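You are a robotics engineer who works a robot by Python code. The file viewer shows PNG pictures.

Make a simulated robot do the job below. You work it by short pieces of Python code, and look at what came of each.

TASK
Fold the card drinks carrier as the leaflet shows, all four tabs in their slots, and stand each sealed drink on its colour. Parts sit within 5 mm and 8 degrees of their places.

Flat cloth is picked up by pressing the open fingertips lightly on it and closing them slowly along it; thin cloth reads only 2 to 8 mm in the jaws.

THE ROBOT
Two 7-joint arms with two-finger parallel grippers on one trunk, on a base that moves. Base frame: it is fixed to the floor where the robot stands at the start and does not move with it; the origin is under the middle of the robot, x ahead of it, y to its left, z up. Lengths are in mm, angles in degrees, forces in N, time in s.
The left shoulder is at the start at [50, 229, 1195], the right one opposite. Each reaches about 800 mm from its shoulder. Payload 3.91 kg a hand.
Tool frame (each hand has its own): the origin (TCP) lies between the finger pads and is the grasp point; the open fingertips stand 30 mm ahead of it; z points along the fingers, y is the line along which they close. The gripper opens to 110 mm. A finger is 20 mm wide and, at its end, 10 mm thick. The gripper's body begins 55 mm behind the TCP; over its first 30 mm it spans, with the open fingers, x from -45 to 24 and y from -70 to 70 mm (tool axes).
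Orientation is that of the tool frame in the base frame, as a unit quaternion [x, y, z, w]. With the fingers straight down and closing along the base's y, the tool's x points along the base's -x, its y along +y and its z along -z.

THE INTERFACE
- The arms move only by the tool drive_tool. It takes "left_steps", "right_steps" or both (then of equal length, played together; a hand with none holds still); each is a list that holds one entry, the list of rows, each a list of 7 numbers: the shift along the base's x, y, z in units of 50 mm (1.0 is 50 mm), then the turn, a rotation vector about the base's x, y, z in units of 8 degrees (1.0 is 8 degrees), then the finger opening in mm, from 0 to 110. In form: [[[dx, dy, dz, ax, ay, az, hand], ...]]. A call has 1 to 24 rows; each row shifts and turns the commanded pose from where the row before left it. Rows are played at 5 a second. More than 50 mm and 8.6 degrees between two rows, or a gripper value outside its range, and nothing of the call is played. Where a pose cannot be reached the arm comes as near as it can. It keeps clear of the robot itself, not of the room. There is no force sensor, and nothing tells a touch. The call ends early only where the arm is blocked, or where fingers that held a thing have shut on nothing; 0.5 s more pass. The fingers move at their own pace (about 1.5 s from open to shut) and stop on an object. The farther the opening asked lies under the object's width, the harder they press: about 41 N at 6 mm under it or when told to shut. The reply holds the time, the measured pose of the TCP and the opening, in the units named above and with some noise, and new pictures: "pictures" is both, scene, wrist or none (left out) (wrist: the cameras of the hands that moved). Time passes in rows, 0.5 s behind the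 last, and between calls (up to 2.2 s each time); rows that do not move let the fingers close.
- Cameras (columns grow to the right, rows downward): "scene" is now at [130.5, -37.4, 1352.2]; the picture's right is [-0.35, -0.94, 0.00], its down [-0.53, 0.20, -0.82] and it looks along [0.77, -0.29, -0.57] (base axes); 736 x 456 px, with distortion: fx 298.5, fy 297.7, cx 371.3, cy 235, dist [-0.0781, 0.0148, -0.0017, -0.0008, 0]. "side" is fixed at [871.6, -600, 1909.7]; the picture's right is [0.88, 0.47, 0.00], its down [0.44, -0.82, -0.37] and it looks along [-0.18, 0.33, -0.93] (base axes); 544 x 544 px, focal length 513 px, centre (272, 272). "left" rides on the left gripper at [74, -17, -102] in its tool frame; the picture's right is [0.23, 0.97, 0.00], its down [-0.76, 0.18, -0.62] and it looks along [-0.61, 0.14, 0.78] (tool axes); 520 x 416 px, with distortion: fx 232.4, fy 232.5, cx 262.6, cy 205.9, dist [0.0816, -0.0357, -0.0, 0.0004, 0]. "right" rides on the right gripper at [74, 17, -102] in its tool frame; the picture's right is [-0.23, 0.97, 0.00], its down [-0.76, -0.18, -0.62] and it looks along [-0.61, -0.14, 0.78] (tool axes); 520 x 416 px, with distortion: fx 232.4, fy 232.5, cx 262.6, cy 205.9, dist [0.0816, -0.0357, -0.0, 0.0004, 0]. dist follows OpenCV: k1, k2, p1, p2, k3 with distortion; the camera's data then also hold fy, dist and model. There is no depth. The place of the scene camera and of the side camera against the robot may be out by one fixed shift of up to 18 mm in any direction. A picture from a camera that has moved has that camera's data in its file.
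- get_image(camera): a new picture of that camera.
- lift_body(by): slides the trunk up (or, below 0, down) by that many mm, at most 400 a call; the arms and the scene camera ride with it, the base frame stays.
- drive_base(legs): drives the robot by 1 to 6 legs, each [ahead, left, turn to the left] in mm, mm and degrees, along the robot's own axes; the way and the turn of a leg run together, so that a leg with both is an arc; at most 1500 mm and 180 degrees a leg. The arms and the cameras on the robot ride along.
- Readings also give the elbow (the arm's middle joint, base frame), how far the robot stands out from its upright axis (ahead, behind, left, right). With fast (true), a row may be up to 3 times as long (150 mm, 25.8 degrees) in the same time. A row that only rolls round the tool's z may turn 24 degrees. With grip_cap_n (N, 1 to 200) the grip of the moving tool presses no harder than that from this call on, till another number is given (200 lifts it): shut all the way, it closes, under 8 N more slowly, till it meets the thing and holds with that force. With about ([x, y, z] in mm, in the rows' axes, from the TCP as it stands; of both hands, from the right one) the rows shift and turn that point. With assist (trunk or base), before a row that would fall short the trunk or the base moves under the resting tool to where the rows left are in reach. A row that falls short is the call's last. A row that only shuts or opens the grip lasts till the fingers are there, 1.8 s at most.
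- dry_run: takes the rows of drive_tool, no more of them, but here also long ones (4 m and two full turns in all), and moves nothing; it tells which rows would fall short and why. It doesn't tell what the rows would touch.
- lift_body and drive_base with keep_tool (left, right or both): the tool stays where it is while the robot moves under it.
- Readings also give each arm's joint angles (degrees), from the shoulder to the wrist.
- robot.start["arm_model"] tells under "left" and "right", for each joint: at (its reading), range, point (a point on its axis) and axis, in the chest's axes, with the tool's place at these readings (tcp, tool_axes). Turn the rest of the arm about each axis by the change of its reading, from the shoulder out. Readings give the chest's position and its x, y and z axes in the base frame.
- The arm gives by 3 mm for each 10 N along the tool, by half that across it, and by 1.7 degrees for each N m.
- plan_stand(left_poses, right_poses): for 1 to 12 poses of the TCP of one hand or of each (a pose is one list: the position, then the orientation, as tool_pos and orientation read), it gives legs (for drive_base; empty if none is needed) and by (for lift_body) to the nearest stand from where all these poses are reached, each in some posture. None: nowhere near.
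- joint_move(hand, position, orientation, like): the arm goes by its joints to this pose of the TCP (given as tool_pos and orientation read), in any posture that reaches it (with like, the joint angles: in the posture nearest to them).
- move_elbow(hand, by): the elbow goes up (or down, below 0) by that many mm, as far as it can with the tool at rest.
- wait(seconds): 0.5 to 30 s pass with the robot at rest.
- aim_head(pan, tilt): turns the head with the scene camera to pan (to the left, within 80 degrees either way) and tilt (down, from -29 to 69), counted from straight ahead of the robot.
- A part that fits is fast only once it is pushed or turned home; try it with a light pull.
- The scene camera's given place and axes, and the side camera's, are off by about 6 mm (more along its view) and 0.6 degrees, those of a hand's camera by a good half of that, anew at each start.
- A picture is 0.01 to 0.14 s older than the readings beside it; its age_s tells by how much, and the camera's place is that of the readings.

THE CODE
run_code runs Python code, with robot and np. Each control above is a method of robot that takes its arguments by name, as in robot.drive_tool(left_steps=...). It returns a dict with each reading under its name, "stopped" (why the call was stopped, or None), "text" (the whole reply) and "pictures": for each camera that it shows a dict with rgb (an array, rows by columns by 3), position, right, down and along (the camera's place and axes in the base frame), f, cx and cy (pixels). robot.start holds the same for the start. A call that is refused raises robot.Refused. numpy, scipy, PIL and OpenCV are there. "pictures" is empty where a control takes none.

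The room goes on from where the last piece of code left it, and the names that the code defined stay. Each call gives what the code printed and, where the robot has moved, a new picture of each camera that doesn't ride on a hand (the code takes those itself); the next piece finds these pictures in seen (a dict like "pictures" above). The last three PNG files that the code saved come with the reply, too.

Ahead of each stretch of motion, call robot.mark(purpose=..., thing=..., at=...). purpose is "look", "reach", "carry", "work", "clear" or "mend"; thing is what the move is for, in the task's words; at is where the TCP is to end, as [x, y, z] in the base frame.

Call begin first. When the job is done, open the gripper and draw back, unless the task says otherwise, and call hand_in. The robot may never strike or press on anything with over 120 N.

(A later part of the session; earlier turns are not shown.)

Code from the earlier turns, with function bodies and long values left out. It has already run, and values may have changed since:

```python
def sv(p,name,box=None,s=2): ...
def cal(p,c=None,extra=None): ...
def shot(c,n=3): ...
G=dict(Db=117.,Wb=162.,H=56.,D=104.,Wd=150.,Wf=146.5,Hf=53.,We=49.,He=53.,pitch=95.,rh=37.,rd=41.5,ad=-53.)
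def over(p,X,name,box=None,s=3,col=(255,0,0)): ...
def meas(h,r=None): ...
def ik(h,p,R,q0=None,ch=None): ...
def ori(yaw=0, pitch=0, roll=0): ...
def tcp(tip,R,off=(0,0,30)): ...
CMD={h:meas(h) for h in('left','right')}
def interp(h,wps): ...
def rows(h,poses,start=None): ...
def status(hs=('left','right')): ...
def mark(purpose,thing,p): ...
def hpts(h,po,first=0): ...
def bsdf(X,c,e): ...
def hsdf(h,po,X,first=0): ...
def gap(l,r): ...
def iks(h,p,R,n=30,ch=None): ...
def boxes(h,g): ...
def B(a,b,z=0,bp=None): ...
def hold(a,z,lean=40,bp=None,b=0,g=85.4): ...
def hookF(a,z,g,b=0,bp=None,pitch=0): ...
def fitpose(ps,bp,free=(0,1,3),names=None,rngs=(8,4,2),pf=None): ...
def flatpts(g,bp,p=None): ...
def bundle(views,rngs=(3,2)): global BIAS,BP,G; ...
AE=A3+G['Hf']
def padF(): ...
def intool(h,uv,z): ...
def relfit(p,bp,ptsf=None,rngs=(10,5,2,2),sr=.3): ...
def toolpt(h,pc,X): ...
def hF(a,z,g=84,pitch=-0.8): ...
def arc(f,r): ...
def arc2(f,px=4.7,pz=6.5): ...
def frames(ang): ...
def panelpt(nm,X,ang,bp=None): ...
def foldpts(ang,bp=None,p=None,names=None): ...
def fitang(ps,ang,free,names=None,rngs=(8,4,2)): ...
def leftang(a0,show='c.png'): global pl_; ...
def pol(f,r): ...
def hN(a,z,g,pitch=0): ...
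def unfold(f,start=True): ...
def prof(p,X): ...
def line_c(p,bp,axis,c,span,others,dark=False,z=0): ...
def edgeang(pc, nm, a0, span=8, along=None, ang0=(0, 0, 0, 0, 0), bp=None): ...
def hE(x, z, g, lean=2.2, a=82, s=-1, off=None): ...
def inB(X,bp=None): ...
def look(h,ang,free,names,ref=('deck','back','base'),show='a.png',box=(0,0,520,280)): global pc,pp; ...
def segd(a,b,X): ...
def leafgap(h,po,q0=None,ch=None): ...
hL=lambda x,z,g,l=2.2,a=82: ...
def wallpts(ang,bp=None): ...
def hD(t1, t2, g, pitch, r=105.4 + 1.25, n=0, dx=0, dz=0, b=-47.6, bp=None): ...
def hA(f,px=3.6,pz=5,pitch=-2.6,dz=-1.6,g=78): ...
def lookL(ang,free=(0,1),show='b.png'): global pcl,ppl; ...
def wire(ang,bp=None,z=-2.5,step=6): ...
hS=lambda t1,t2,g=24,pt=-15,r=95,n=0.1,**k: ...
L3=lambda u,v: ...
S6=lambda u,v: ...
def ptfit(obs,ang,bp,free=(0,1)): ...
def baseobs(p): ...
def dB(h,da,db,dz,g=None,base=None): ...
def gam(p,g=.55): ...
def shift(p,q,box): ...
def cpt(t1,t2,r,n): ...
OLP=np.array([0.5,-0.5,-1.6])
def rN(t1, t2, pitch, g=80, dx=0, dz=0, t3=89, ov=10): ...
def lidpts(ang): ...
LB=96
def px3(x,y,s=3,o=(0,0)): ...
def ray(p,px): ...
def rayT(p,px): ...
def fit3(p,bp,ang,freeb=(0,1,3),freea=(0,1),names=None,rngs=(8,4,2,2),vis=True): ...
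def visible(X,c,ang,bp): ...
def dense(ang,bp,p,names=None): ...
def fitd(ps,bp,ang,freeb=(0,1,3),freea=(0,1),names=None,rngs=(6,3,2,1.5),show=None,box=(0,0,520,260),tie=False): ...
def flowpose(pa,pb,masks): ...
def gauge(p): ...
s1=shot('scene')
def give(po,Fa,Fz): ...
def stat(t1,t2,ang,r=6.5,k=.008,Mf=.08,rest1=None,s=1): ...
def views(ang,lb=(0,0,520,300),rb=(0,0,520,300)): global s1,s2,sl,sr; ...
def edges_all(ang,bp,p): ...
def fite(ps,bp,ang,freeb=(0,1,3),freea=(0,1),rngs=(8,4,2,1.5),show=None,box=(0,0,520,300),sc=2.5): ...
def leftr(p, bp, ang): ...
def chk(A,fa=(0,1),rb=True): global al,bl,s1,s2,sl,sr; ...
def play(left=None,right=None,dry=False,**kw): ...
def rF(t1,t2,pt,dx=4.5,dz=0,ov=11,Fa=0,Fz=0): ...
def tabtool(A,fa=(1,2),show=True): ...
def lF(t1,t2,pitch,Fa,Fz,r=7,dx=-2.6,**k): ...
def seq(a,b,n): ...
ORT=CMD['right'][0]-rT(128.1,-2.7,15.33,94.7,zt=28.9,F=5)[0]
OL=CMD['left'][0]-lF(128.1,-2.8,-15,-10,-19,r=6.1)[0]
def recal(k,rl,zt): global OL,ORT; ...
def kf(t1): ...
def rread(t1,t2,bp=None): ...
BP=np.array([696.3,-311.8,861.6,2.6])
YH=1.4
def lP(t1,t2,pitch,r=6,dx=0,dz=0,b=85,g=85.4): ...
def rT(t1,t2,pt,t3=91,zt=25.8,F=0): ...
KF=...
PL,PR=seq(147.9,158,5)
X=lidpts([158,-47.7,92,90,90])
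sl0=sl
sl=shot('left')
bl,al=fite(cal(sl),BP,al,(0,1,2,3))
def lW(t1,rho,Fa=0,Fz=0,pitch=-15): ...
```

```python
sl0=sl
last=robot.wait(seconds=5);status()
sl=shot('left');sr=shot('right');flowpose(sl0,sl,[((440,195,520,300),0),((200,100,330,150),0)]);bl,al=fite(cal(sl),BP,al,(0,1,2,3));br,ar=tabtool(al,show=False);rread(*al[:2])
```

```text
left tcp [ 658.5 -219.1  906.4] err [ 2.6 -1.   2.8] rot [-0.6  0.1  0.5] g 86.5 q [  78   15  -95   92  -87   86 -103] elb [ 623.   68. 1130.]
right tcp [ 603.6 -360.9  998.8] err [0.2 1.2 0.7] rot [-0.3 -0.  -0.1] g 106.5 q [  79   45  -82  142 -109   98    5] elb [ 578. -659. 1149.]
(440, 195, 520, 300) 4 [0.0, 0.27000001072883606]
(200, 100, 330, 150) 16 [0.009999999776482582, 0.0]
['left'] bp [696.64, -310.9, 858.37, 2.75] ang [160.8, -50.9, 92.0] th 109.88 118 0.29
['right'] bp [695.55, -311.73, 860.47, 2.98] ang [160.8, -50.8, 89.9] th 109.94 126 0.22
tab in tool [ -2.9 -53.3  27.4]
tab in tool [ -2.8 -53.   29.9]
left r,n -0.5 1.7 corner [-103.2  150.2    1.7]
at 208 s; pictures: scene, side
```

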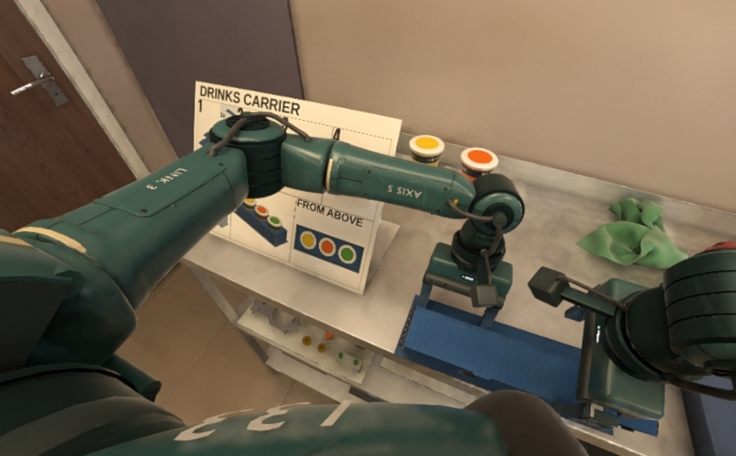

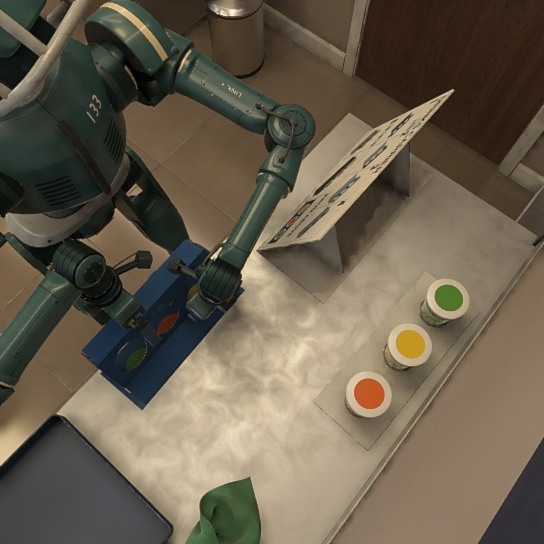

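```python
BP=np.array([696.3,-311.6,861.6,2.8])
OW=CMD['left'][0]-lW(160.3,54.5,-9,-11)[0];print(OW)
def lWo(*a,**k):
    l=lW(*a,**k);return (l[0]+OW*[.5,1,.5],)+l[1:]
PL=interp('left',[lWo(148,37,-2,-15)+(3,),lWo(132,25,-3,-15)+(4,)])
print([gap(l,CMD['right']) for l in PL],[inB(l[0]).round(1).tolist() for l in PL])
mark('work','card drinks carrier',PL[-1][0])
play(left=PL)
chk([132,-12,90,90,90]);br,ar=tabtool(al,show=False)
```

```text
[ 0.4 -0.1 -0.7]
[43.2, 45.2, 47.0, 48.4, 50.1, 51.7, 52.4] [[-31.3, 95.4, 42.1], [-22.0, 95.4, 42.3], [-14.2, 95.4, 42.4], [-9.1, 95.4, 42.2], [-4.4, 95.4, 41.8], [-0.9, 95.4, 41.4], [0.5, 95.4, 41.2]]
left tcp [ 692.  -216.8  906.6] err [-0.1 -0.5  3.8] rot [-0.9  0.5 -0.1] g 86.5 q [  78   13  -94   84  -86   87 -110] elb [ 624.   60. 1129.]
['left'] bp [713.43, -309.03, 859.12, 4.81] ang [151.7, -31.7, 90.0] th 119.96 118 0.24
[(np.float64(-35.5), np.float64(36.6)), (np.float64(-59.8), np.float64(158.5))]
['scene'] bp [697.92, -310.48, 861.6, 3.61] ang [151.7, -31.7, 90.0] th 119.96 41 0.26
['right'] bp [681.96, -313.22, 878.53, -1.99] ang [151.7, -31.7, 90.0] th 119.96 21 0.36
tab in tool [  8.4 -77.2  12.1]
tab in tool [  8.3 -76.6  14.5]
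at 209 s; pictures: scene, side, a.png, b.png, c.png
```

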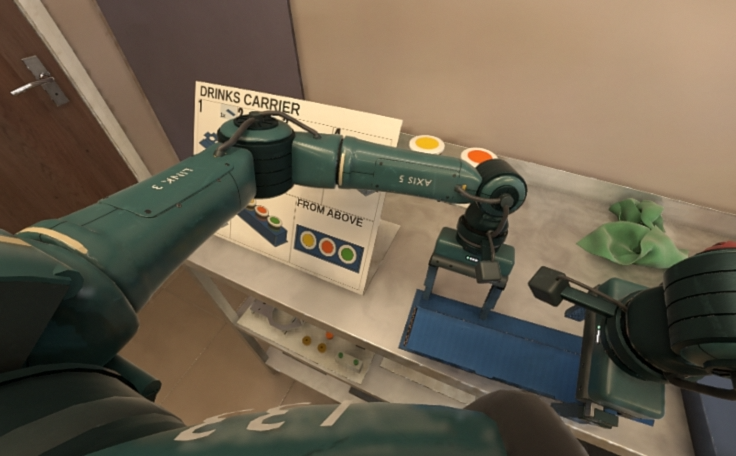

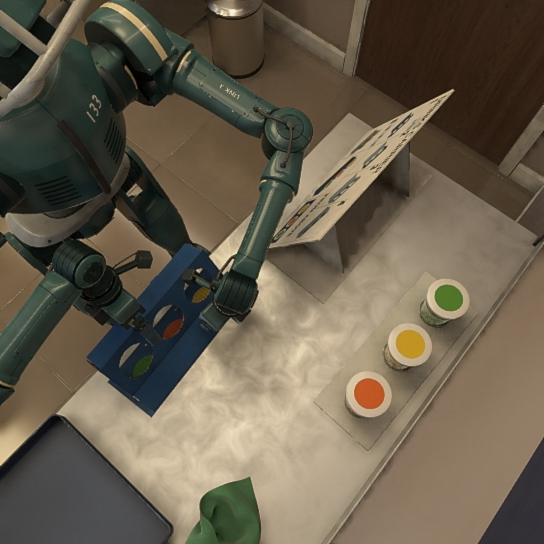

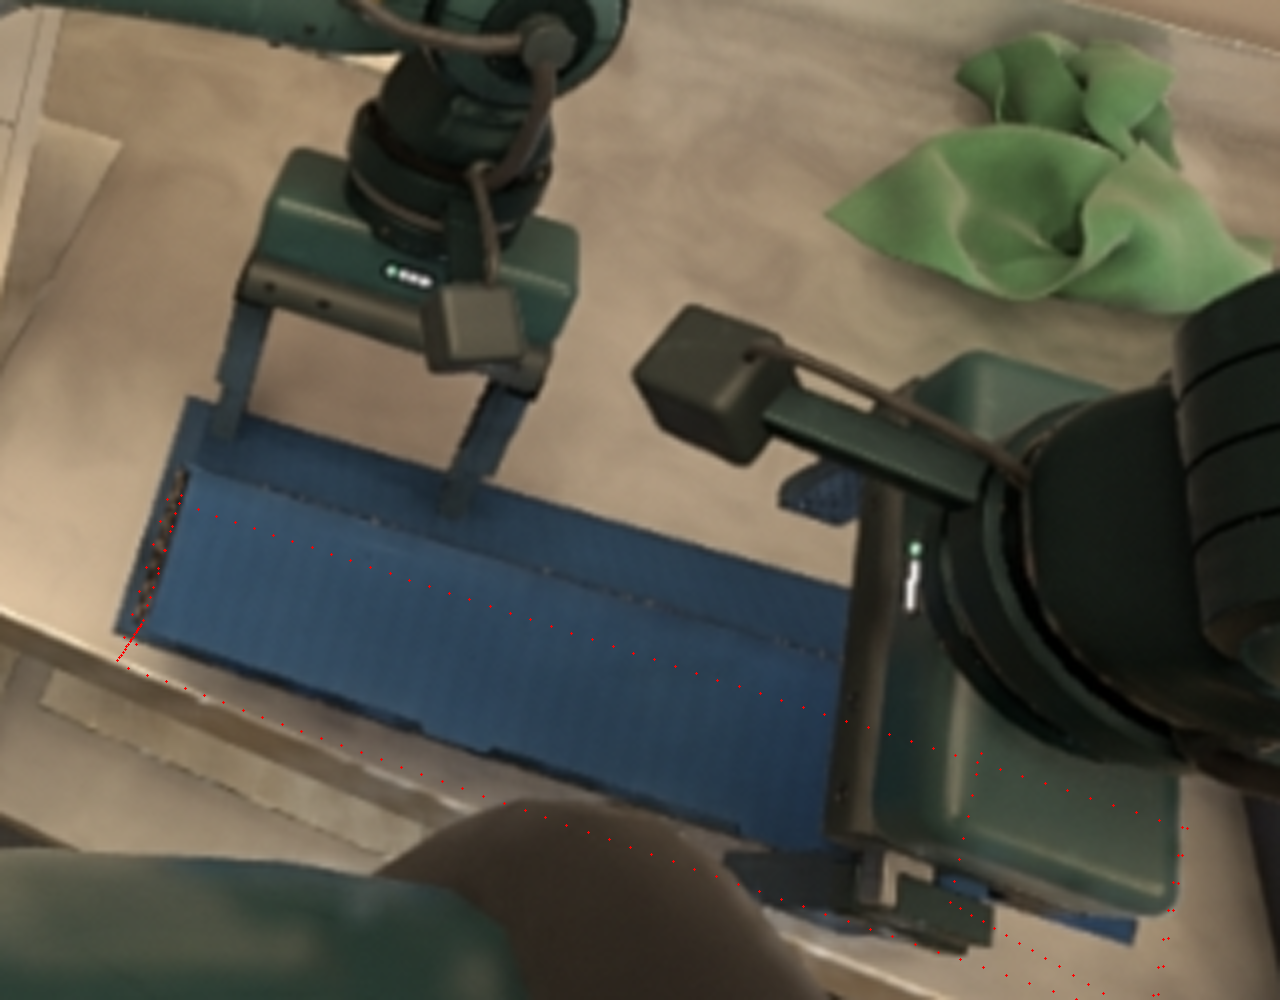

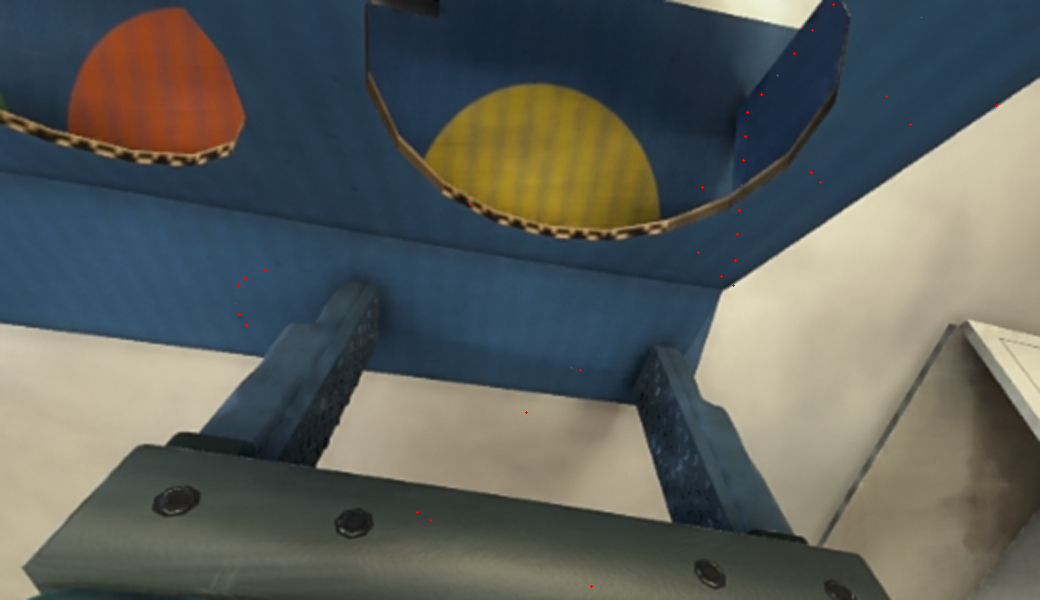

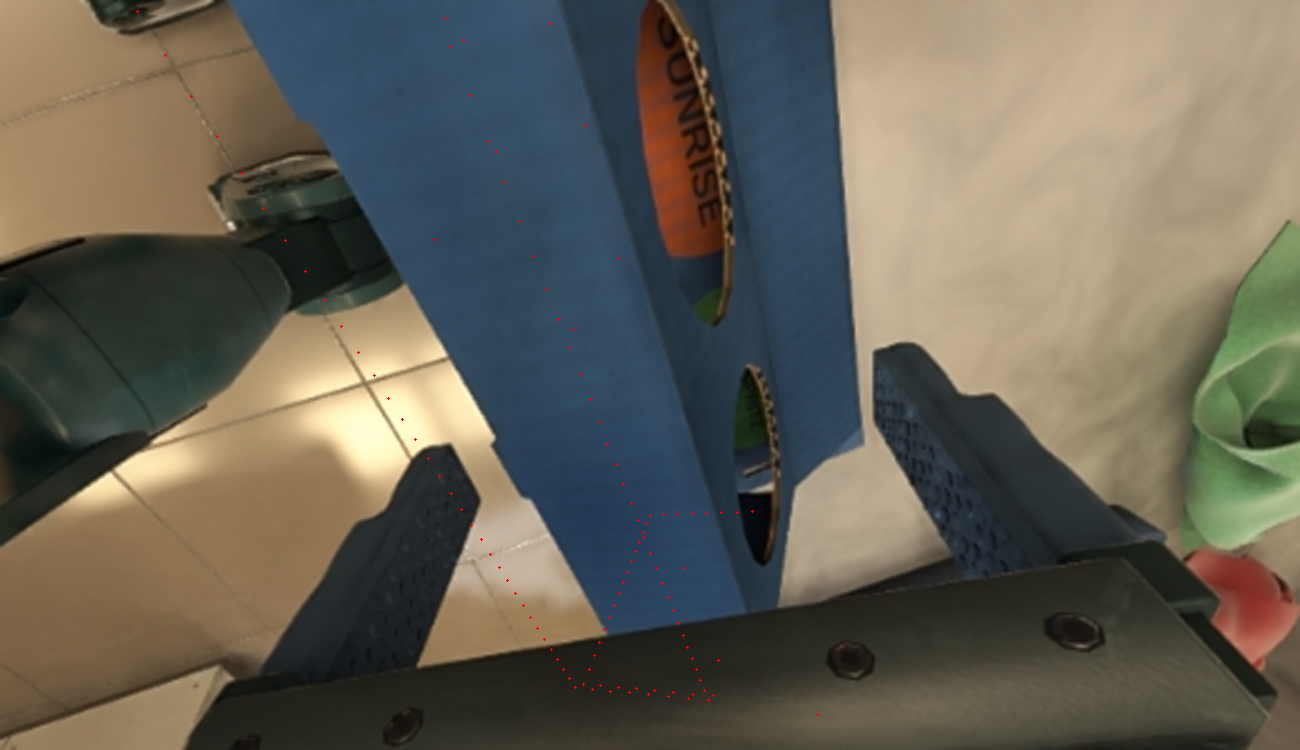

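```python
BP=np.array([713.6,-309.2,861.6,4.8])
br,ar=tabtool(al,show=False);fite(cal(s1),BP,al,(0,1,3),(),rngs=(4,2,1.5))
def lread(t1):
    p,R,g=meas('left')
    for y in(-47,47):
        x,b,z=inB(p+R.apply([9.5,y,33]))+[1.2,0,1.6+1.25];t=np.radians(t1);print('b',round(b),'rho',round(x*np.cos(t)+z*np.sin(t),1),'n',round(x*np.sin(t)-z*np.cos(t),1))
lread(al[0])
LB=float(inB(CMD['left'][0]+CMD['left'][1].apply([9.5,0,33]))[1]);print(LB)
print(CMD['left'][0]-lWo(151.7,36,3,-14)[0])
YH=3.1;w1=lWo(143,34,0,-13);YH=4.8;w2=lWo(135,25,0,-14)
PL=interp('left',[w1+(2,),w2+(3,)])
print([gap(l,CMD['right']) for l in PL],inB(CMD['left'][0]),[inB(l[0]).round(1).tolist() for l in PL])
mark('work','card drinks carrier',PL[-1][0])
play(left=PL)
sl=shot('left')
for A in([135,3,90,90,90],[135,-15,90,90,90],[140,-8,90,90,90]): fite(cal(sl),BP,A,(0,1,2,3),rngs=(14,8,4,2,1.5))
sr=shot('right');sv(sl,'b.png',(0,0,520,300),2);sv(sr,'c.png',(0,0,520,300),2)
```

```text
['right'] bp [713.21, -309.43, 860.6, 5.0] ang [151.7, -31.4, 88.9] th 120.27 134 0.2
tab in tool [ -6.6 -46.3  38.2]
tab in tool [ -6.5 -45.6  40.6]
['scene'] bp [711.92, -306.56, 861.6, 5.87] ang [151.7, -31.7, 90.0] th 119.96 89 1.16
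b 48 rho 38.5 n 0.9
b 142 rho 33.0 n 2.9
95.65660543408644
[-0.2 -0.1  0.9]
[51.9, 52.2, 54.9, 58.6, 60.6] [-13.7  94.4  41.2] [[-12.2, 94.5, 42.5], [-9.4, 94.7, 43.8], [-5.8, 94.9, 43.0], [-1.7, 95.0, 41.5], [0.2, 95.0, 40.6]]
left tcp [ 707.3 -215.8  903.3] err [ 1.4 -1.3  1.1] rot [-0.4  0.1 -0.2] g 86.5 q [  78   12  -94   80  -86   88 -109] elb [ 624.   54. 1132.]
['left'] bp [712.94, -310.36, 859.16, 4.68] ang [140.7, -9.7, 90.0] th 131.05 77 0.17
['left'] bp [712.82, -310.3, 859.29, 4.62] ang [140.9, -9.8, 90.0] th 131.14 76 0.19
['left'] bp [712.52, -310.63, 858.87, 4.46] ang [140.6, -9.5, 90.0] th 131.11 73 0.16
at 211 s; pictures: scene, side, b.png, c.png
```

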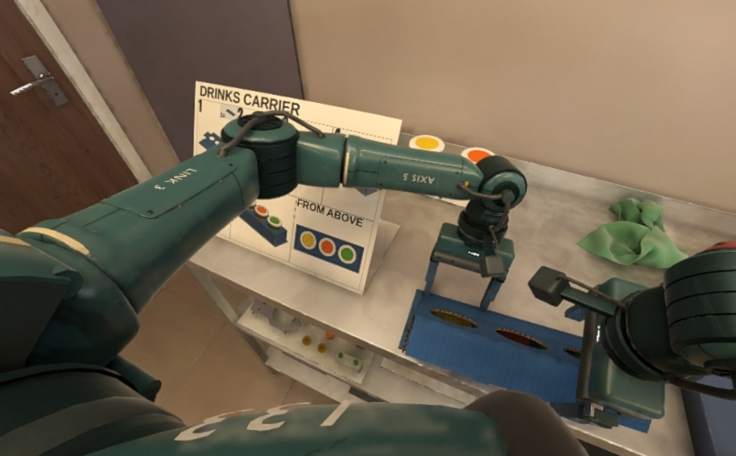

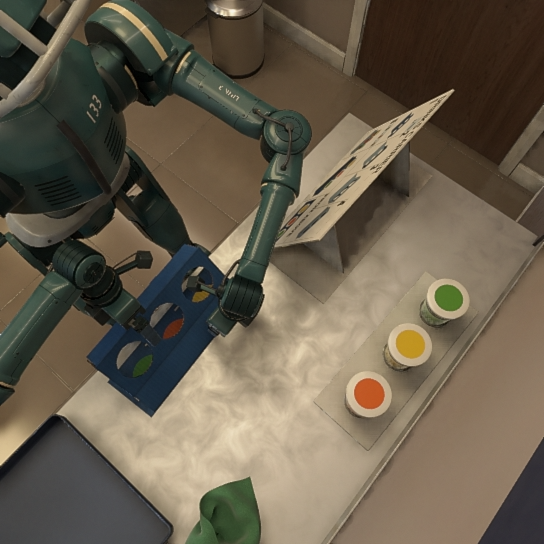

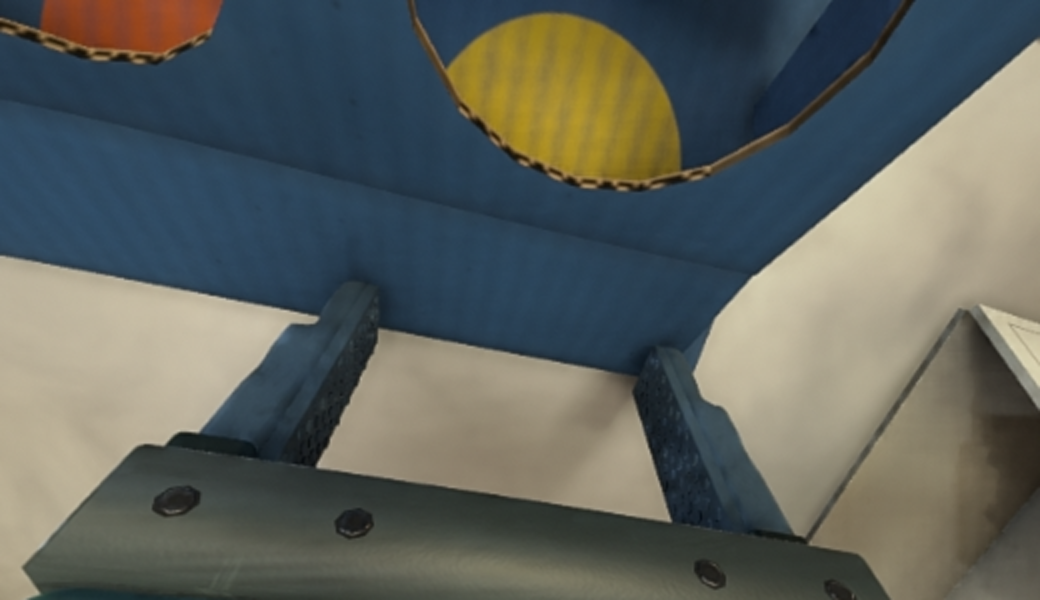

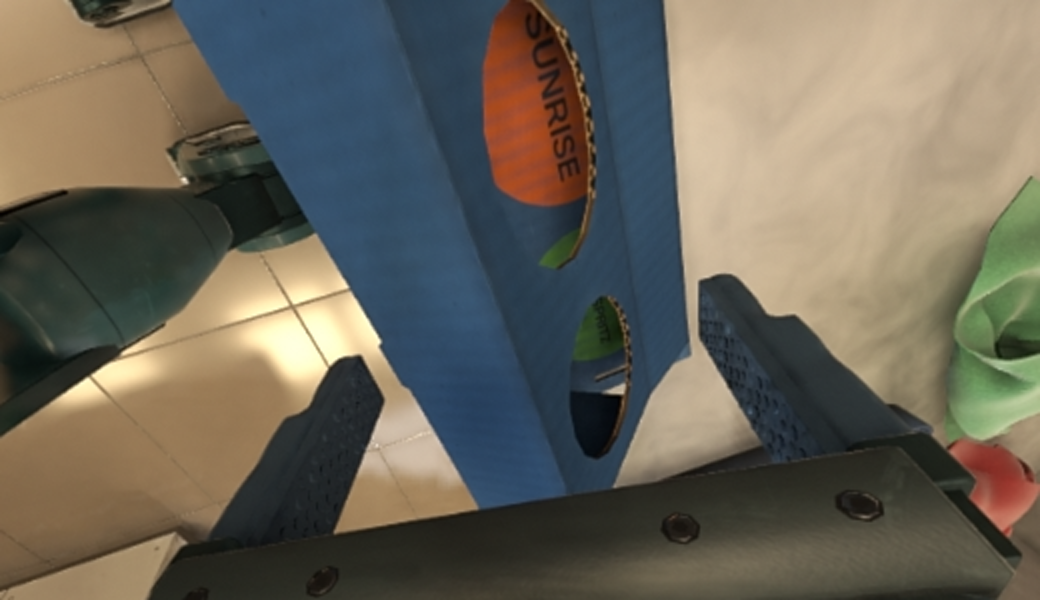

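```python
BP=np.array([713.2,-309.8,861.6,4.8]);lread(140.7)
PL=interp('left',[lWo(117,18,-1,-2)+(4,)])
print(inB(CMD['left'][0]),[inB(l[0]).round(1).tolist() for l in PL])
mark('work','card drinks carrier',PL[-1][0])
play(left=PL)
sl=shot('left');sr=shot('right');s1=shot('scene');s2=shot('side')
for A in([120,27,89,90,90],[120,10,89,90,90],[120,-8,89,90,90],[130,5,89,90,90]): fite([cal(sl),cal(sr)],BP,A,(0,1,3),rngs=(14,8,4,2))
sv(s1,'a.png',(370,190,690,440),4);sv(sl,'b.png',(0,0,520,300),2);sv(sr,'c.png',(0,0,520,300),2)
```

```text
b 48 rho 20.7 n 1.8
b 142 rho 21.1 n 3.2
[ 0.6 95.6 40.6] [[2.1, 95.5, 40.9], [5.3, 95.3, 41.4], [8.4, 95.1, 42.0], [9.9, 95.0, 42.2]]
left tcp [ 715.3 -215.6  903.4] err [ 0.3 -1.3 -0.4] rot [ 0.2  0.  -0.2] g 86.6 q [  79   11  -94   78  -86   88 -111] elb [ 624.   48. 1135.]
['left', 'right'] bp [713.42, -309.22, 861.6, 4.58] ang [105.6, 65.8, 89.0] th 171.4 72 0.22
['left', 'right'] bp [716.97, -306.59, 861.6, 6.75] ang [135.0, -26.5, 89.0] th 108.52 55 0.45
['left', 'right'] bp [713.44, -308.81, 861.6, 4.53] ang [118.8, -6.1, 89.0] th 112.68 124 0.52
['left', 'right'] bp [705.93, -314.19, 861.6, 0.43] ang [118.9, 37.7, 89.0] th 156.59 22 0.07
at 213 s; pictures: scene, side, a.png, b.png, c.png
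```

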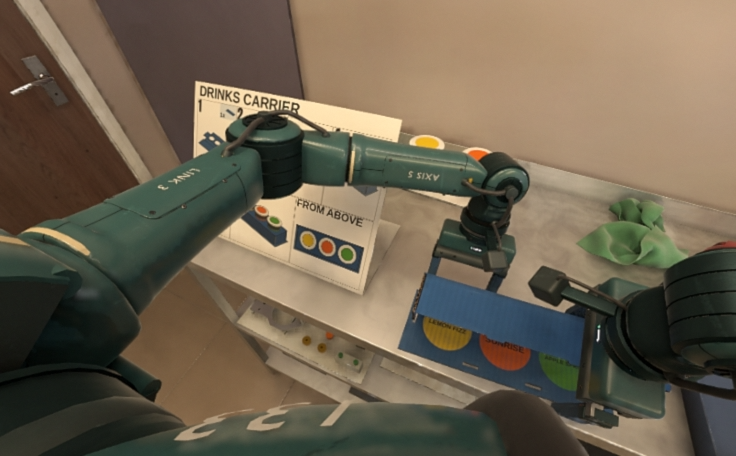

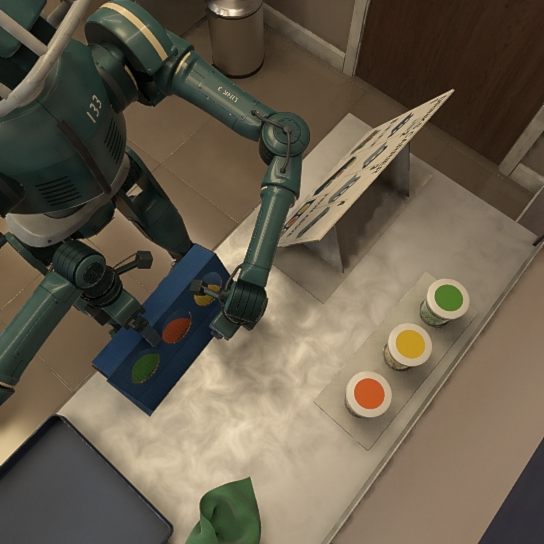

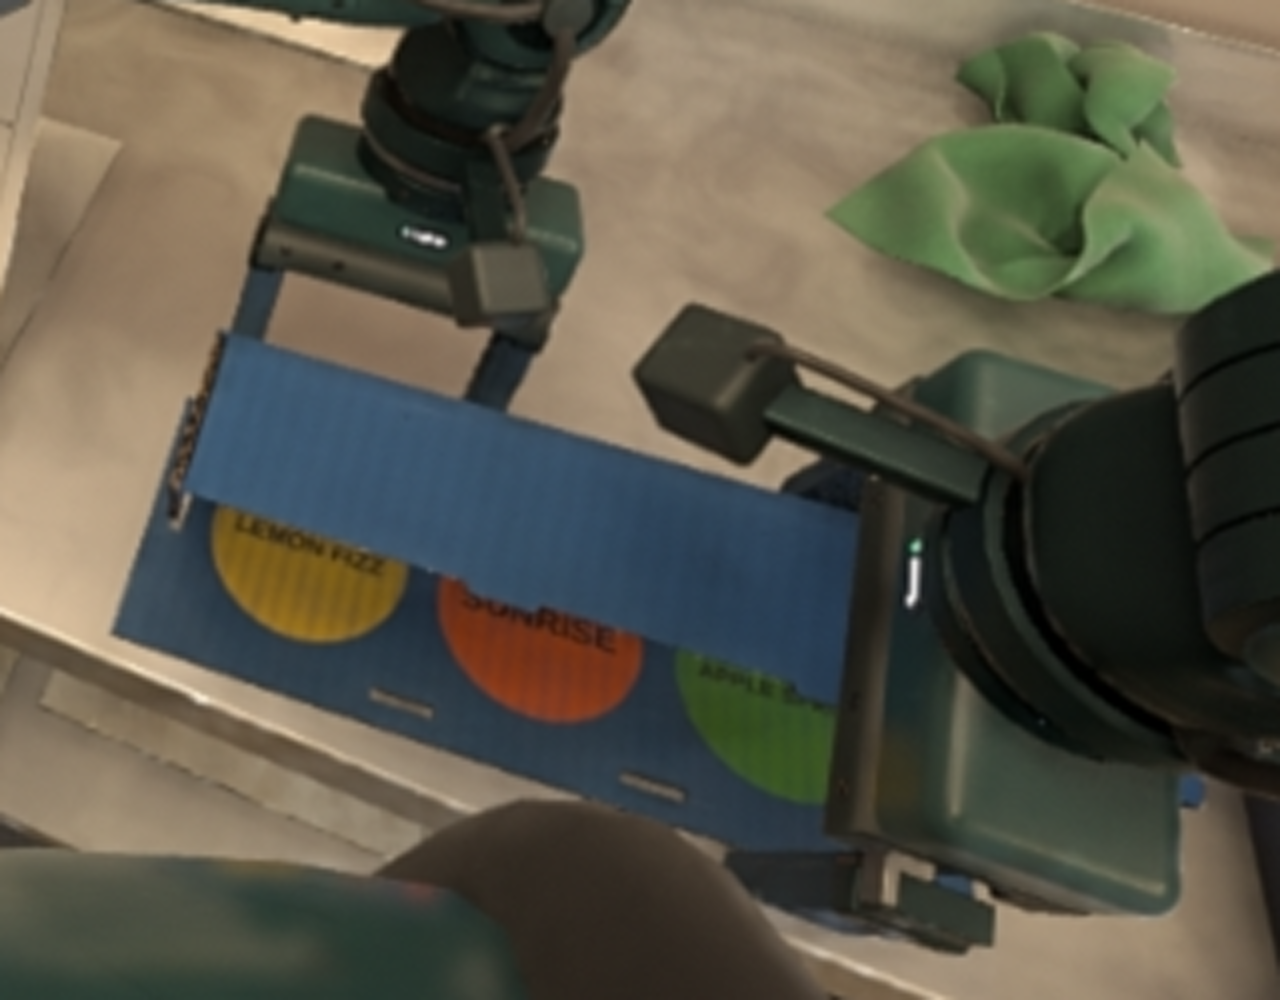

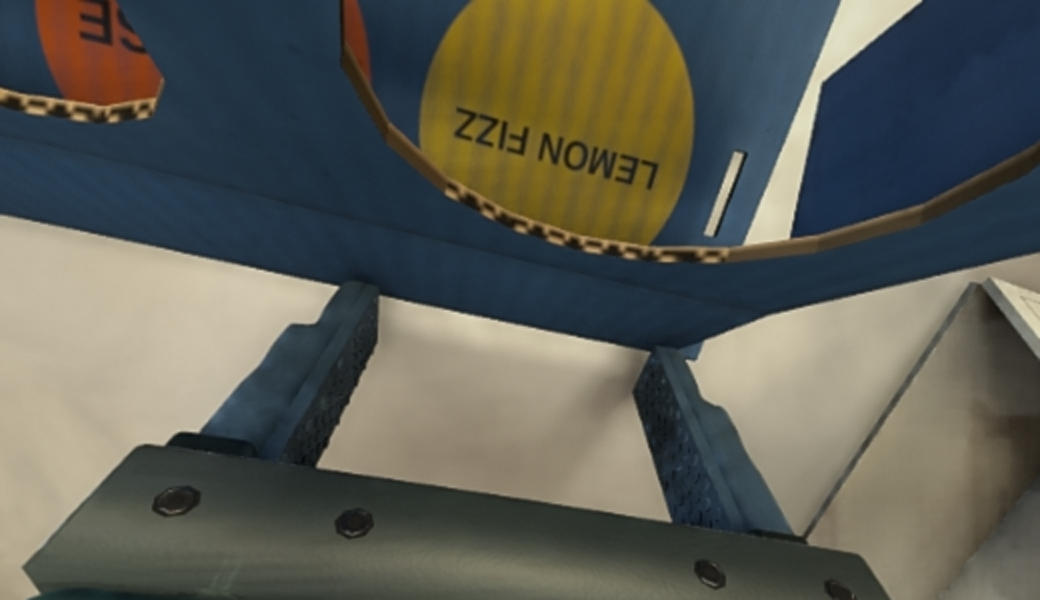

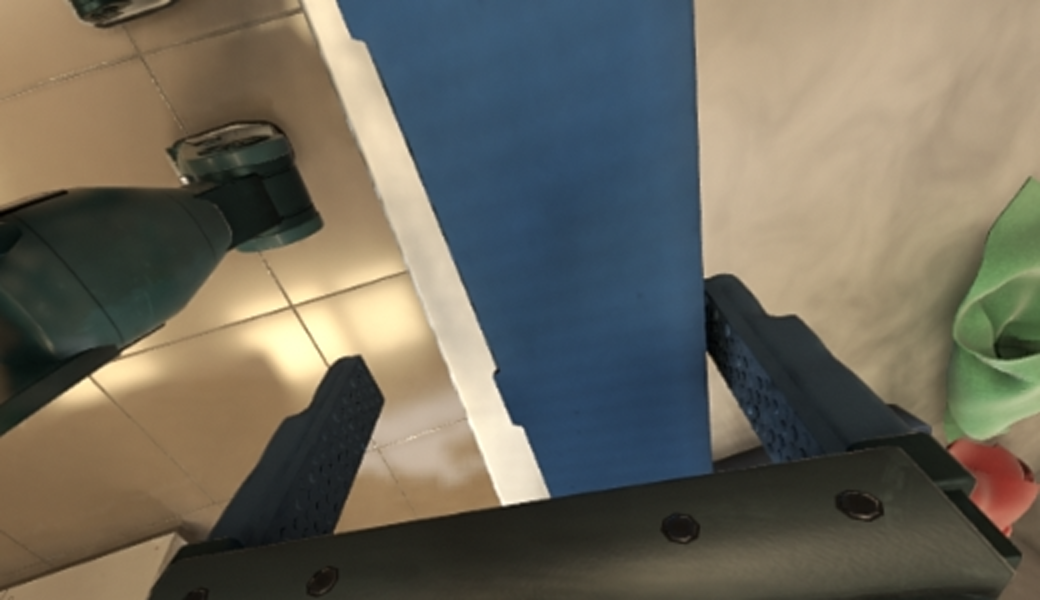

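```python
A=[118.8,-6,89,90,90]
bl,al=fite(cal(sl),BP,A,(0,1,2,3),show='b.png');fite(cal(sr),BP,al,(),(1,2),show='c.png');fite(cal(s1),BP,al,(0,1,3),(1,),rngs=(4,2,1.5));fite(cal(s2),BP,al,(0,1,3),(0,1),rngs=(3,2,1.5),show='a.png',box=(70,230,290,430),sc=5)
lread(al[0])
X=lidpts(al);print(hsdf('right',meas('right'),X).min(),hsdf('left',meas('left'),X,4).min())
```

```text
['left'] bp [712.28, -309.03, 859.7, 4.39] ang [117.6, -5.4, 89.0] th 112.29 99 0.27
['right'] bp [713.2, -309.8, 861.6, 4.8] ang [117.6, -2.7, 94.8] th 114.92 33 0.24
['scene'] bp [713.11, -307.73, 861.6, 4.31] ang [117.6, -4.9, 89.0] th 112.7 155 0.27
['side'] bp [712.69, -309.49, 861.6, 4.43] ang [116.2, -3.3, 89.0] th 112.94 258 0.23
b 48 rho 15.6 n 0.5
b 141 rho 17.4 n 2.1
0.6740578914602793 14.969978013984004
at 213 s; pictures: b.png, c.png, a.png
```

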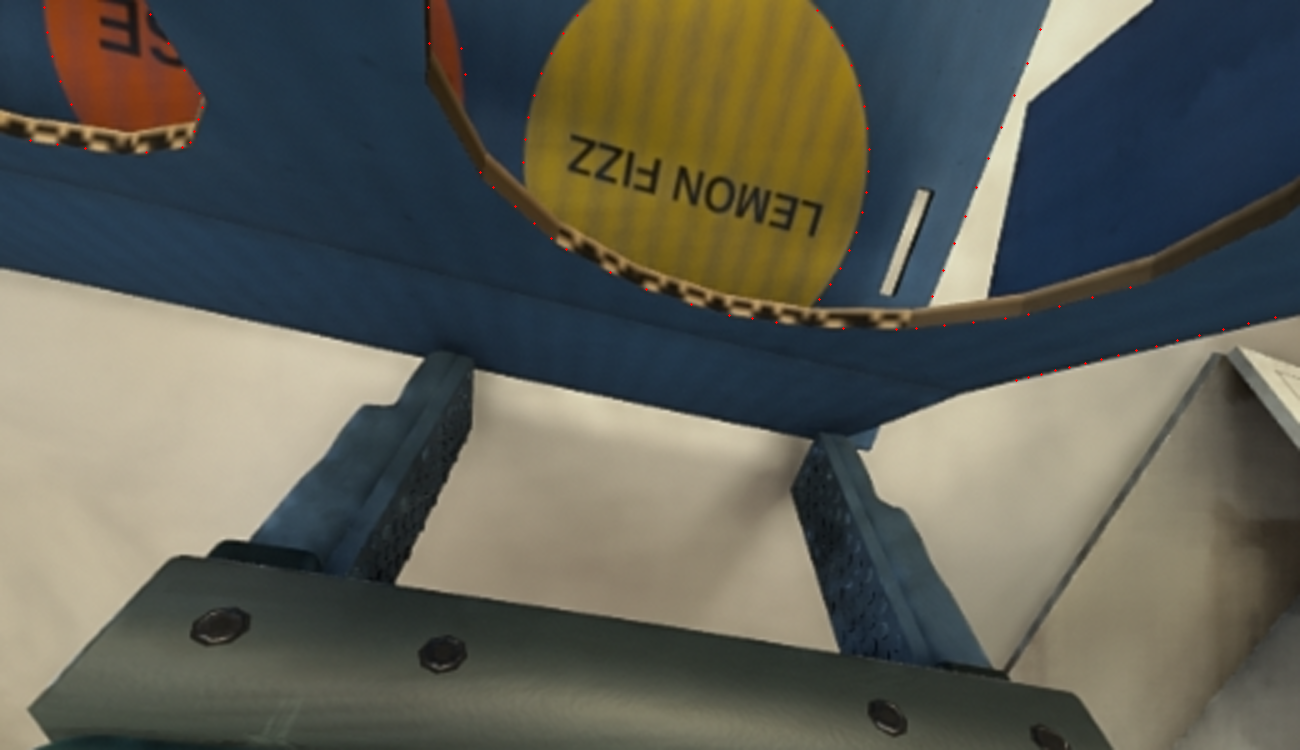

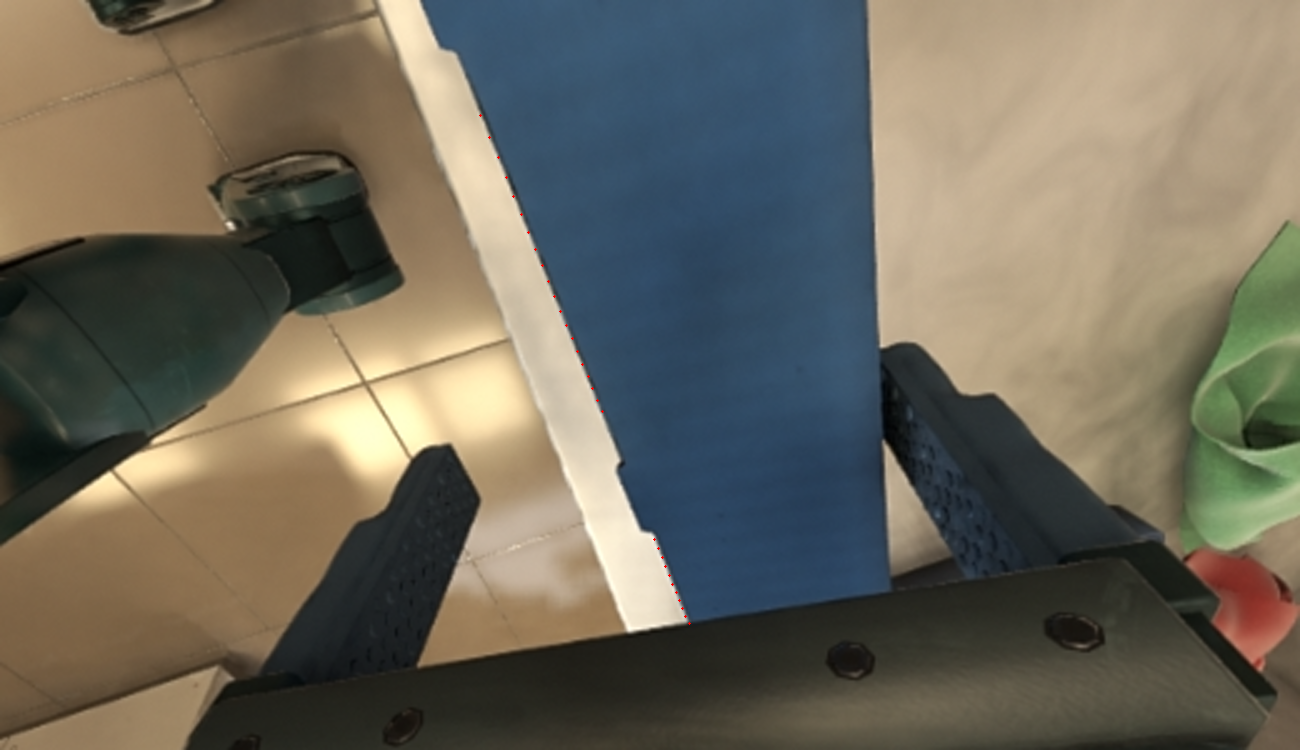

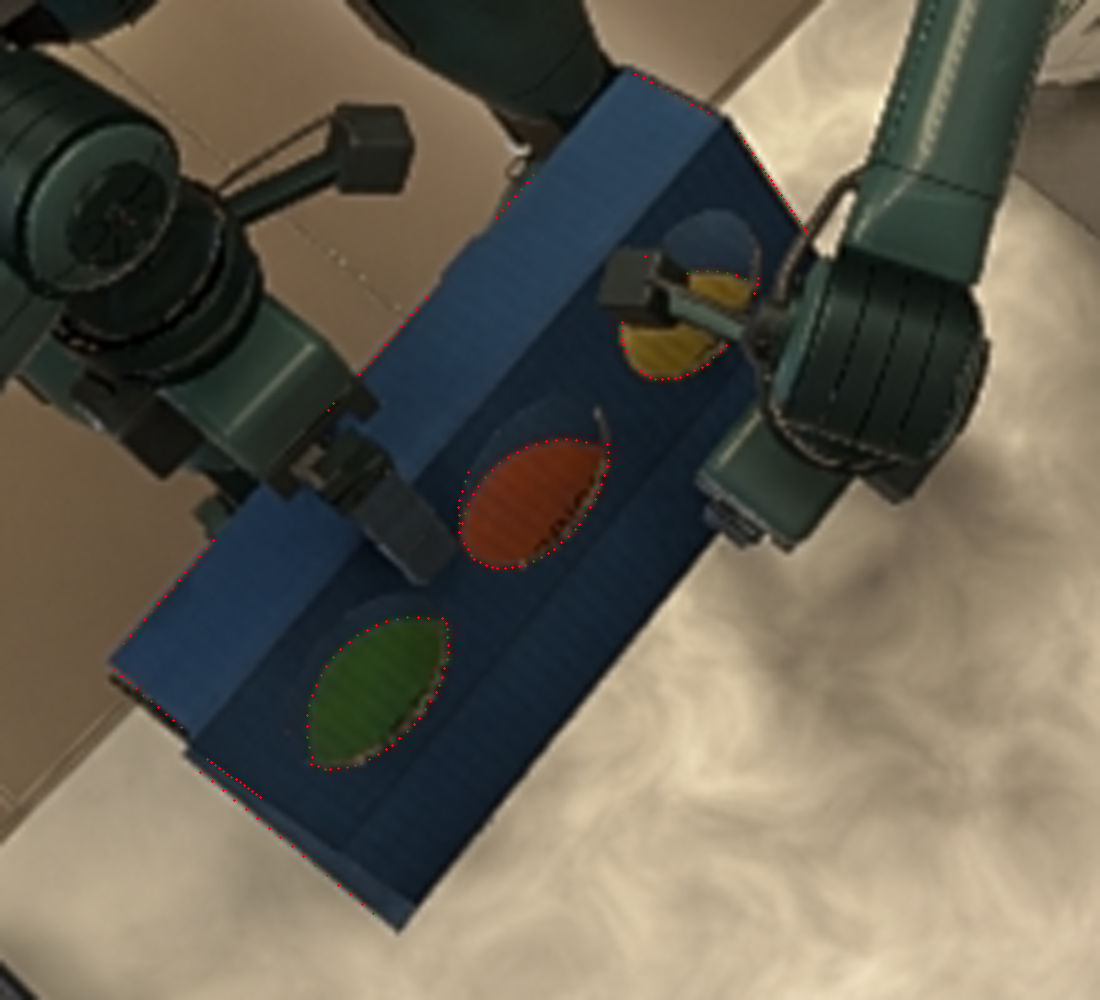

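```python
BP=np.array([712.8,-309.3,861.6,4.4]);YH=4.4;RB=47.6
def rC(t1,t2,p,F=0,dn=0,xt=-3,da=0,dz=0,bp=None,dirn=None,g=85.4):
    # end faces of the right fingertips on the outer corner of crease 3
    bp=BP if bp is None else bp;R=ori(bp[3],p);x,z=cpt(t1,t2,G['D'],0)
    po=(tcp(B(x+da,RB,z+dz,bp)+ORC,R,(xt,0,33+1.4+dn)),R,g)
    d=-np.array([x,z])/np.hypot(x,z) if dirn is None else np.array([-np.cos(np.radians(dirn)),-np.sin(np.radians(dirn))])
    return give(po,F*d[0],F*d[1])
ORC=np.array([-1.0,0,-1.2])
ls=lWo(112,10.5,pitch=-21);ls=dB('left',.8,0,0,base=ls)
print('left far edge z',inB(ls[0]+ls[1].apply([-10,0,31.5]))[2],inB(ls[0]),leafgap('left',ls))
c=CMD['right']
w1=(B(-100,-45,172),ori(-86,9),104);w2=(B(-82,-5,205),ori(-45,6),94);w3=rC(116,-5,10,dn=16)
PR=interp('right',[dB('right',3,0,6)+(1,),w1+(2,),w2+(5,),w3+(7,)]);PL=interp('left',[CMD['left']+(3,),ls+(5,)]);PL+=[PL[-1]]*(len(PR)-len(PL))
q=None
for l,r in zip(PL,PR):
    q=ik('right',r[0],r[1],q)[0];print(inB(r[0]).round(),gap(l,r),[round(hsdf('right',r,lidpts([t,-5,89,90,90])).min(),1) for t in(117.5,110,104)],[round(hsdf('left',l,lidpts([t,-5,89,90,90]),4).min(),1) for t in(117.5,110,104)],q.round())
P2=[]
for t1,t2,p in[(117,-5,10),(117,8,14),(110,28,22),(100,50,28),(94,70,34),(90,90,40)]:
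    r=rC(t1,t2,p,13,da=-4*(117-t1)/27);P2.append(r);q=ik('right',r[0],r[1],q)[0];print(t1,t2,inB(r[0]).round(),gap(ls,r),q.round())
play(right=PR+P2,left=PL,dry=True)
```

```text
left far edge z 1.4407628811053428 [18.2 94.8 34.4] {'e': 0.0, 'fore': 71, 'hand': 96, 'q': [77.0, 8.0, -93.0, 69.0, -82.0, 92.0, -117.0], 'el': [625.0, 32.0, 1125.0]}
[-110.  -44.  143.] 67.9 [np.float64(7.0), np.float64(0.1), np.float64(0.1)] [np.float64(15.6), np.float64(3.3), np.float64(-1.8)] [  79.   46.  -81.  142. -108.   98.    4.]
[-105.  -45.  157.] 75.3 [np.float64(14.4), np.float64(-4.1), np.float64(-3.3)] [np.float64(15.6), np.float64(3.3), np.float64(-1.8)] [  81.   46.  -79.  139. -102.   99.    1.]
[-100.  -45.  172.] 83.8 [np.float64(22.5), np.float64(1.8), np.float64(-0.9)] [np.float64(15.6), np.float64(3.3), np.float64(-1.8)] [ 83.  45. -77. 136. -96. 100.  -3.]
[-96. -42. 182.] 77.2 [np.float64(26.9), np.float64(7.5), np.float64(4.7)] [np.float64(17.5), np.float64(4.5), np.float64(-3.7)] [ 84.  45. -76. 135. -94. 100. -11.]
[-92. -35. 191.] 63.6 [np.float64(31.9), np.float64(15.1), np.float64(12.3)] [np.float64(19.8), np.float64(5.0), np.float64(-3.5)] [ 86.  43. -75. 133. -92. 101. -19.]
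[-88. -25. 198.] 47.6 [np.float64(36.0), np.float64(21.1), np.float64(18.5)] [np.float64(22.9), np.float64(5.5), np.float64(-3.3)] [ 87.  40. -75. 131. -91. 102. -27.]
[-84. -14. 203.] 31.1 [np.float64(37.9), np.float64(24.9), np.float64(22.6)] [np.float64(26.4), np.float64(6.5), np.float64(-2.9)] [ 87.  38. -75. 129. -90. 102. -34.]
[-82.  -5. 205.] 19.6 [np.float64(36.6), np.float64(25.9), np.float64(23.7)] [np.float64(29.6), np.float64(9.0), np.float64(-1.5)] [ 88.  35. -75. 127. -89. 103. -42.]
[-81.   4. 204.] 13.2 [np.float64(34.2), np.float64(25.1), np.float64(23.2)] [np.float64(29.6), np.float64(9.0), np.float64(-1.5)] [ 88.  33. -75. 126. -90. 103. -48.]
[-79.  14. 203.] 4.6 [np.float64(31.0), np.float64(23.5), np.float64(21.9)] [np.float64(29.6), np.float64(9.0), np.float64(-1.5)] [ 88.  31. -76. 125. -91. 103. -54.]
[-78.  24. 201.] 5.8 [np.float64(27.5), np.float64(21.5), np.float64(19.9)] [np.float64(29.6), np.float64(9.0), np.float64(-1.5)] [ 88.  29. -77. 124. -92. 102. -60.]
[-76.  33. 199.] 8.8 [np.float64(24.2), np.float64(19.3), np.float64(17.5)] [np.float64(29.6), np.float64(9.0), np.float64(-1.5)] [ 88.  27. -77. 124. -93. 102. -66.]
[-75.  41. 197.] 12.4 [np.float64(21.6), np.float64(17.4), np.float64(15.5)] [np.float64(29.6), np.float64(9.0), np.float64(-1.5)] [ 89.  26. -78. 123. -94. 102. -72.]
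[-75.  46. 195.] 17.5 [np.float64(20.1), np.float64(16.9), np.float64(13.8)] [np.float64(29.6), np.float64(9.0), np.float64(-1.5)] [ 89.  25. -79. 123. -95. 101. -79.]
[-75.  48. 195.] 21.7 [np.float64(19.7), np.float64(16.9), np.float64(13.3)] [np.float64(29.6), np.float64(9.0), np.float64(-1.5)] [ 89.  25. -79. 123. -95. 101. -85.]
117 -5 [-73.  48. 174.] 20.9 [ 87.  25. -81. 123. -98.  99. -86.]
117 8 [-96.  48. 162.] 44.4 [  86.   24.  -84.  130. -103.  100.  -79.]
110 28 [-113.   49.  147.] 62.8 [  85.   22.  -89.  136. -113.  102.  -71.]
100 50 [-121.   49.  130.] 74.0 [  84.   20.  -94.  139. -123.  105.  -65.]
94 70 [-128.   49.  106.] 80.5 [  82.   16. -103.  141. -134.  107.  -60.]
90 90 [-132.   49.   75.] 89.5 [  79.   13. -112.  140. -146.  110.  -55.]
every row is in reach
at 213 s; pictures: scene, side
```

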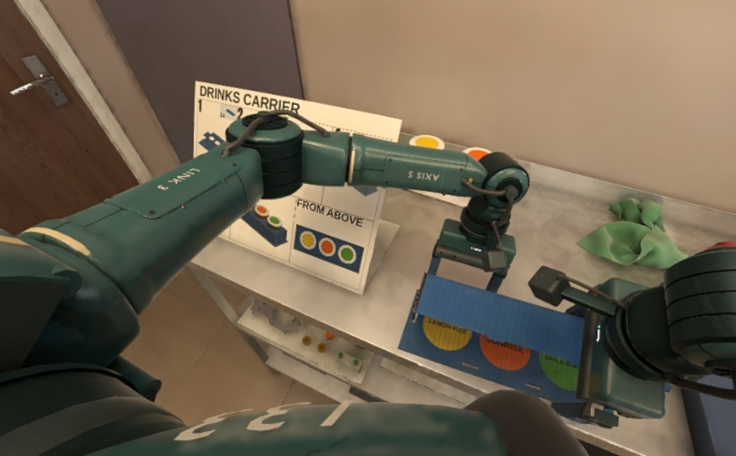

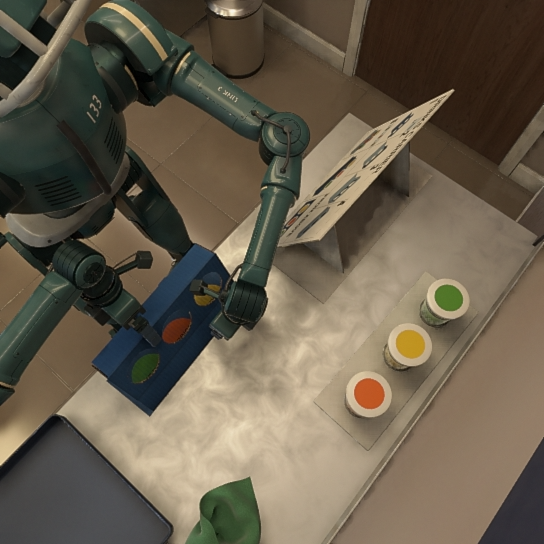

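```python
RB=76
w1=(B(-102,-45,174),ori(-84,9),104);w2=(B(-100,-15,208),ori(-35,7),92);w2b=(B(-92,55,204),ori(-8,9),86);w3=rC(116,-5,10,dn=16)
PR=interp('right',[dB('right',3,0,6)+(1,),w1+(2,),w2+(6,),w2b+(4,),w3+(2,)]);PL=interp('left',[CMD['left']+(2,),ls+(4,)]);PL+=[PL[-1]]*(len(PR)-len(PL))
q=None;gs=[]
for l,r in zip(PL,PR):
    q=ik('right',r[0],r[1],q)[0];gs.append(gap(l,r));print(inB(r[0]).round(),gs[-1],round(hsdf('right',r,lidpts([117.5,-5,89,90,90])).min(),1),q.round())
P2=[]
for t1,t2,p in[(117,-5,10),(117,8,14),(110,28,22),(100,50,28),(94,70,34),(90,90,40)]:
    r=rC(t1,t2,p,13,da=-4*(117-t1)/27);P2.append(r);q=ik('right',r[0],r[1],q)[0];print(t1,t2,inB(r[0]).round(),gap(ls,r),q.round())
t=robot.dry_run(right_steps=[rows('right',PR+P2)])['text'];print(t)
assert min(gs)>12 and 'every row' in t
mark('reach','card drinks carrier',w3[0])
play(left=PL,right=PR)
sl=shot('left');sr=shot('right');s1=shot('scene');s2=shot('side')
bl,al=fite(cal(sl),BP,al,(0,1,2,3),rngs=(14,8,4,2,1.5));fite(cal(s2),BP,al,rngs=(6,3,2,1.5))
sv(s1,'a.png',(370,190,690,440),4);over(cal(sl),wire(al,bl),'b.png',(0,0,520,300),2);over(cal(sr),wire(al,BP),'c.png',(0,0,520,300),2.5)
```

```text
[-110.  -44.  143.] 67.9 7.0 [  79.   46.  -81.  142. -108.   98.    4.]
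[-105.  -45.  158.] 76.9 14.8 [  81.   46.  -79.  139. -102.   99.   -0.]
[-102.  -45.  174.] 86.0 20.9 [ 83.  45. -76. 137. -96. 100.  -4.]
[-102.  -44.  183.] 78.0 22.5 [ 85.  45. -76. 136. -94. 100. -12.]
[-102.  -41.  191.] 68.4 25.7 [ 86.  44. -75. 135. -92. 101. -20.]
[-101.  -36.  198.] 59.6 29.6 [ 87.  43. -74. 135. -90. 102. -28.]
[-101.  -30.  203.] 50.7 33.0 [ 87.  41. -74. 134. -89. 102. -35.]
[-101.  -23.  207.] 44.5 35.5 [ 88.  40. -74. 133. -88. 103. -42.]
[-100.  -15.  208.] 40.4 36.3 [ 88.  38. -74. 132. -88. 103. -50.]
[-99.  -2. 208.] 30.8 36.0 [ 88.  35. -74. 131. -89. 103. -55.]
[-97.  17. 207.] 27.8 35.1 [ 89.  31. -75. 129. -90. 103. -59.]
[-94.  38. 206.] 29.9 33.6 [ 89.  26. -76. 126. -91. 103. -64.]
[-92.  55. 204.] 34.4 31.8 [ 89.  23. -77. 124. -92. 103. -70.]
[-83.  69. 199.] 34.7 25.3 [ 89.  20. -79. 121. -94. 102. -76.]
[-75.  77. 195.] 32.0 19.7 [ 89.  19. -80. 119. -96. 101. -83.]
117 -5 [-73.  77. 174.] 30.9 [ 87.  19. -82. 120. -99.  99. -84.]
117 8 [-96.  77. 162.] 49.5 [  87.   19.  -85.  126. -103.  100.  -77.]
110 28 [-113.   77.  147.] 65.4 [  86.   16.  -90.  132. -113.  102.  -68.]
100 50 [-121.   77.  130.] 74.3 [  85.   13.  -95.  135. -121.  104.  -63.]
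94 70 [-128.   77.  106.] 80.8 [  84.   10. -103.  136. -131.  107.  -57.]
90 90 [-132.   78.   75.] 89.8 [  81.    6. -112.  135. -142.  109.  -52.]
every row is in reach
left tcp [ 723.4 -212.2  895.3] err [-0.3  1.1 -0.7] rot [-0.1 -0.2  0.3] g 86.6 q [  77    8  -93   69  -82   92 -117] elb [ 628.   34. 1127.]
right tcp [ 633.4 -236.8 1055.4] err [ 0.8  1.7 -0.7] rot [-0.1 -0.2  0.1] g 85.8 q [ 92  19 -82 119 -94  98 -83] elb [ 646. -533. 1207.]
['left'] bp [693.21, -315.23, 857.98, -1.47] ang [107.3, -3.8, 89.0] th 103.49 38 0.01
['side'] bp [697.71, -312.6, 861.6, 0.56] ang [100.7, -5.8, 89.0] th 94.99 302 0.26
at 216 s; pictures: scene, side, a.png, b.png, c.png
```

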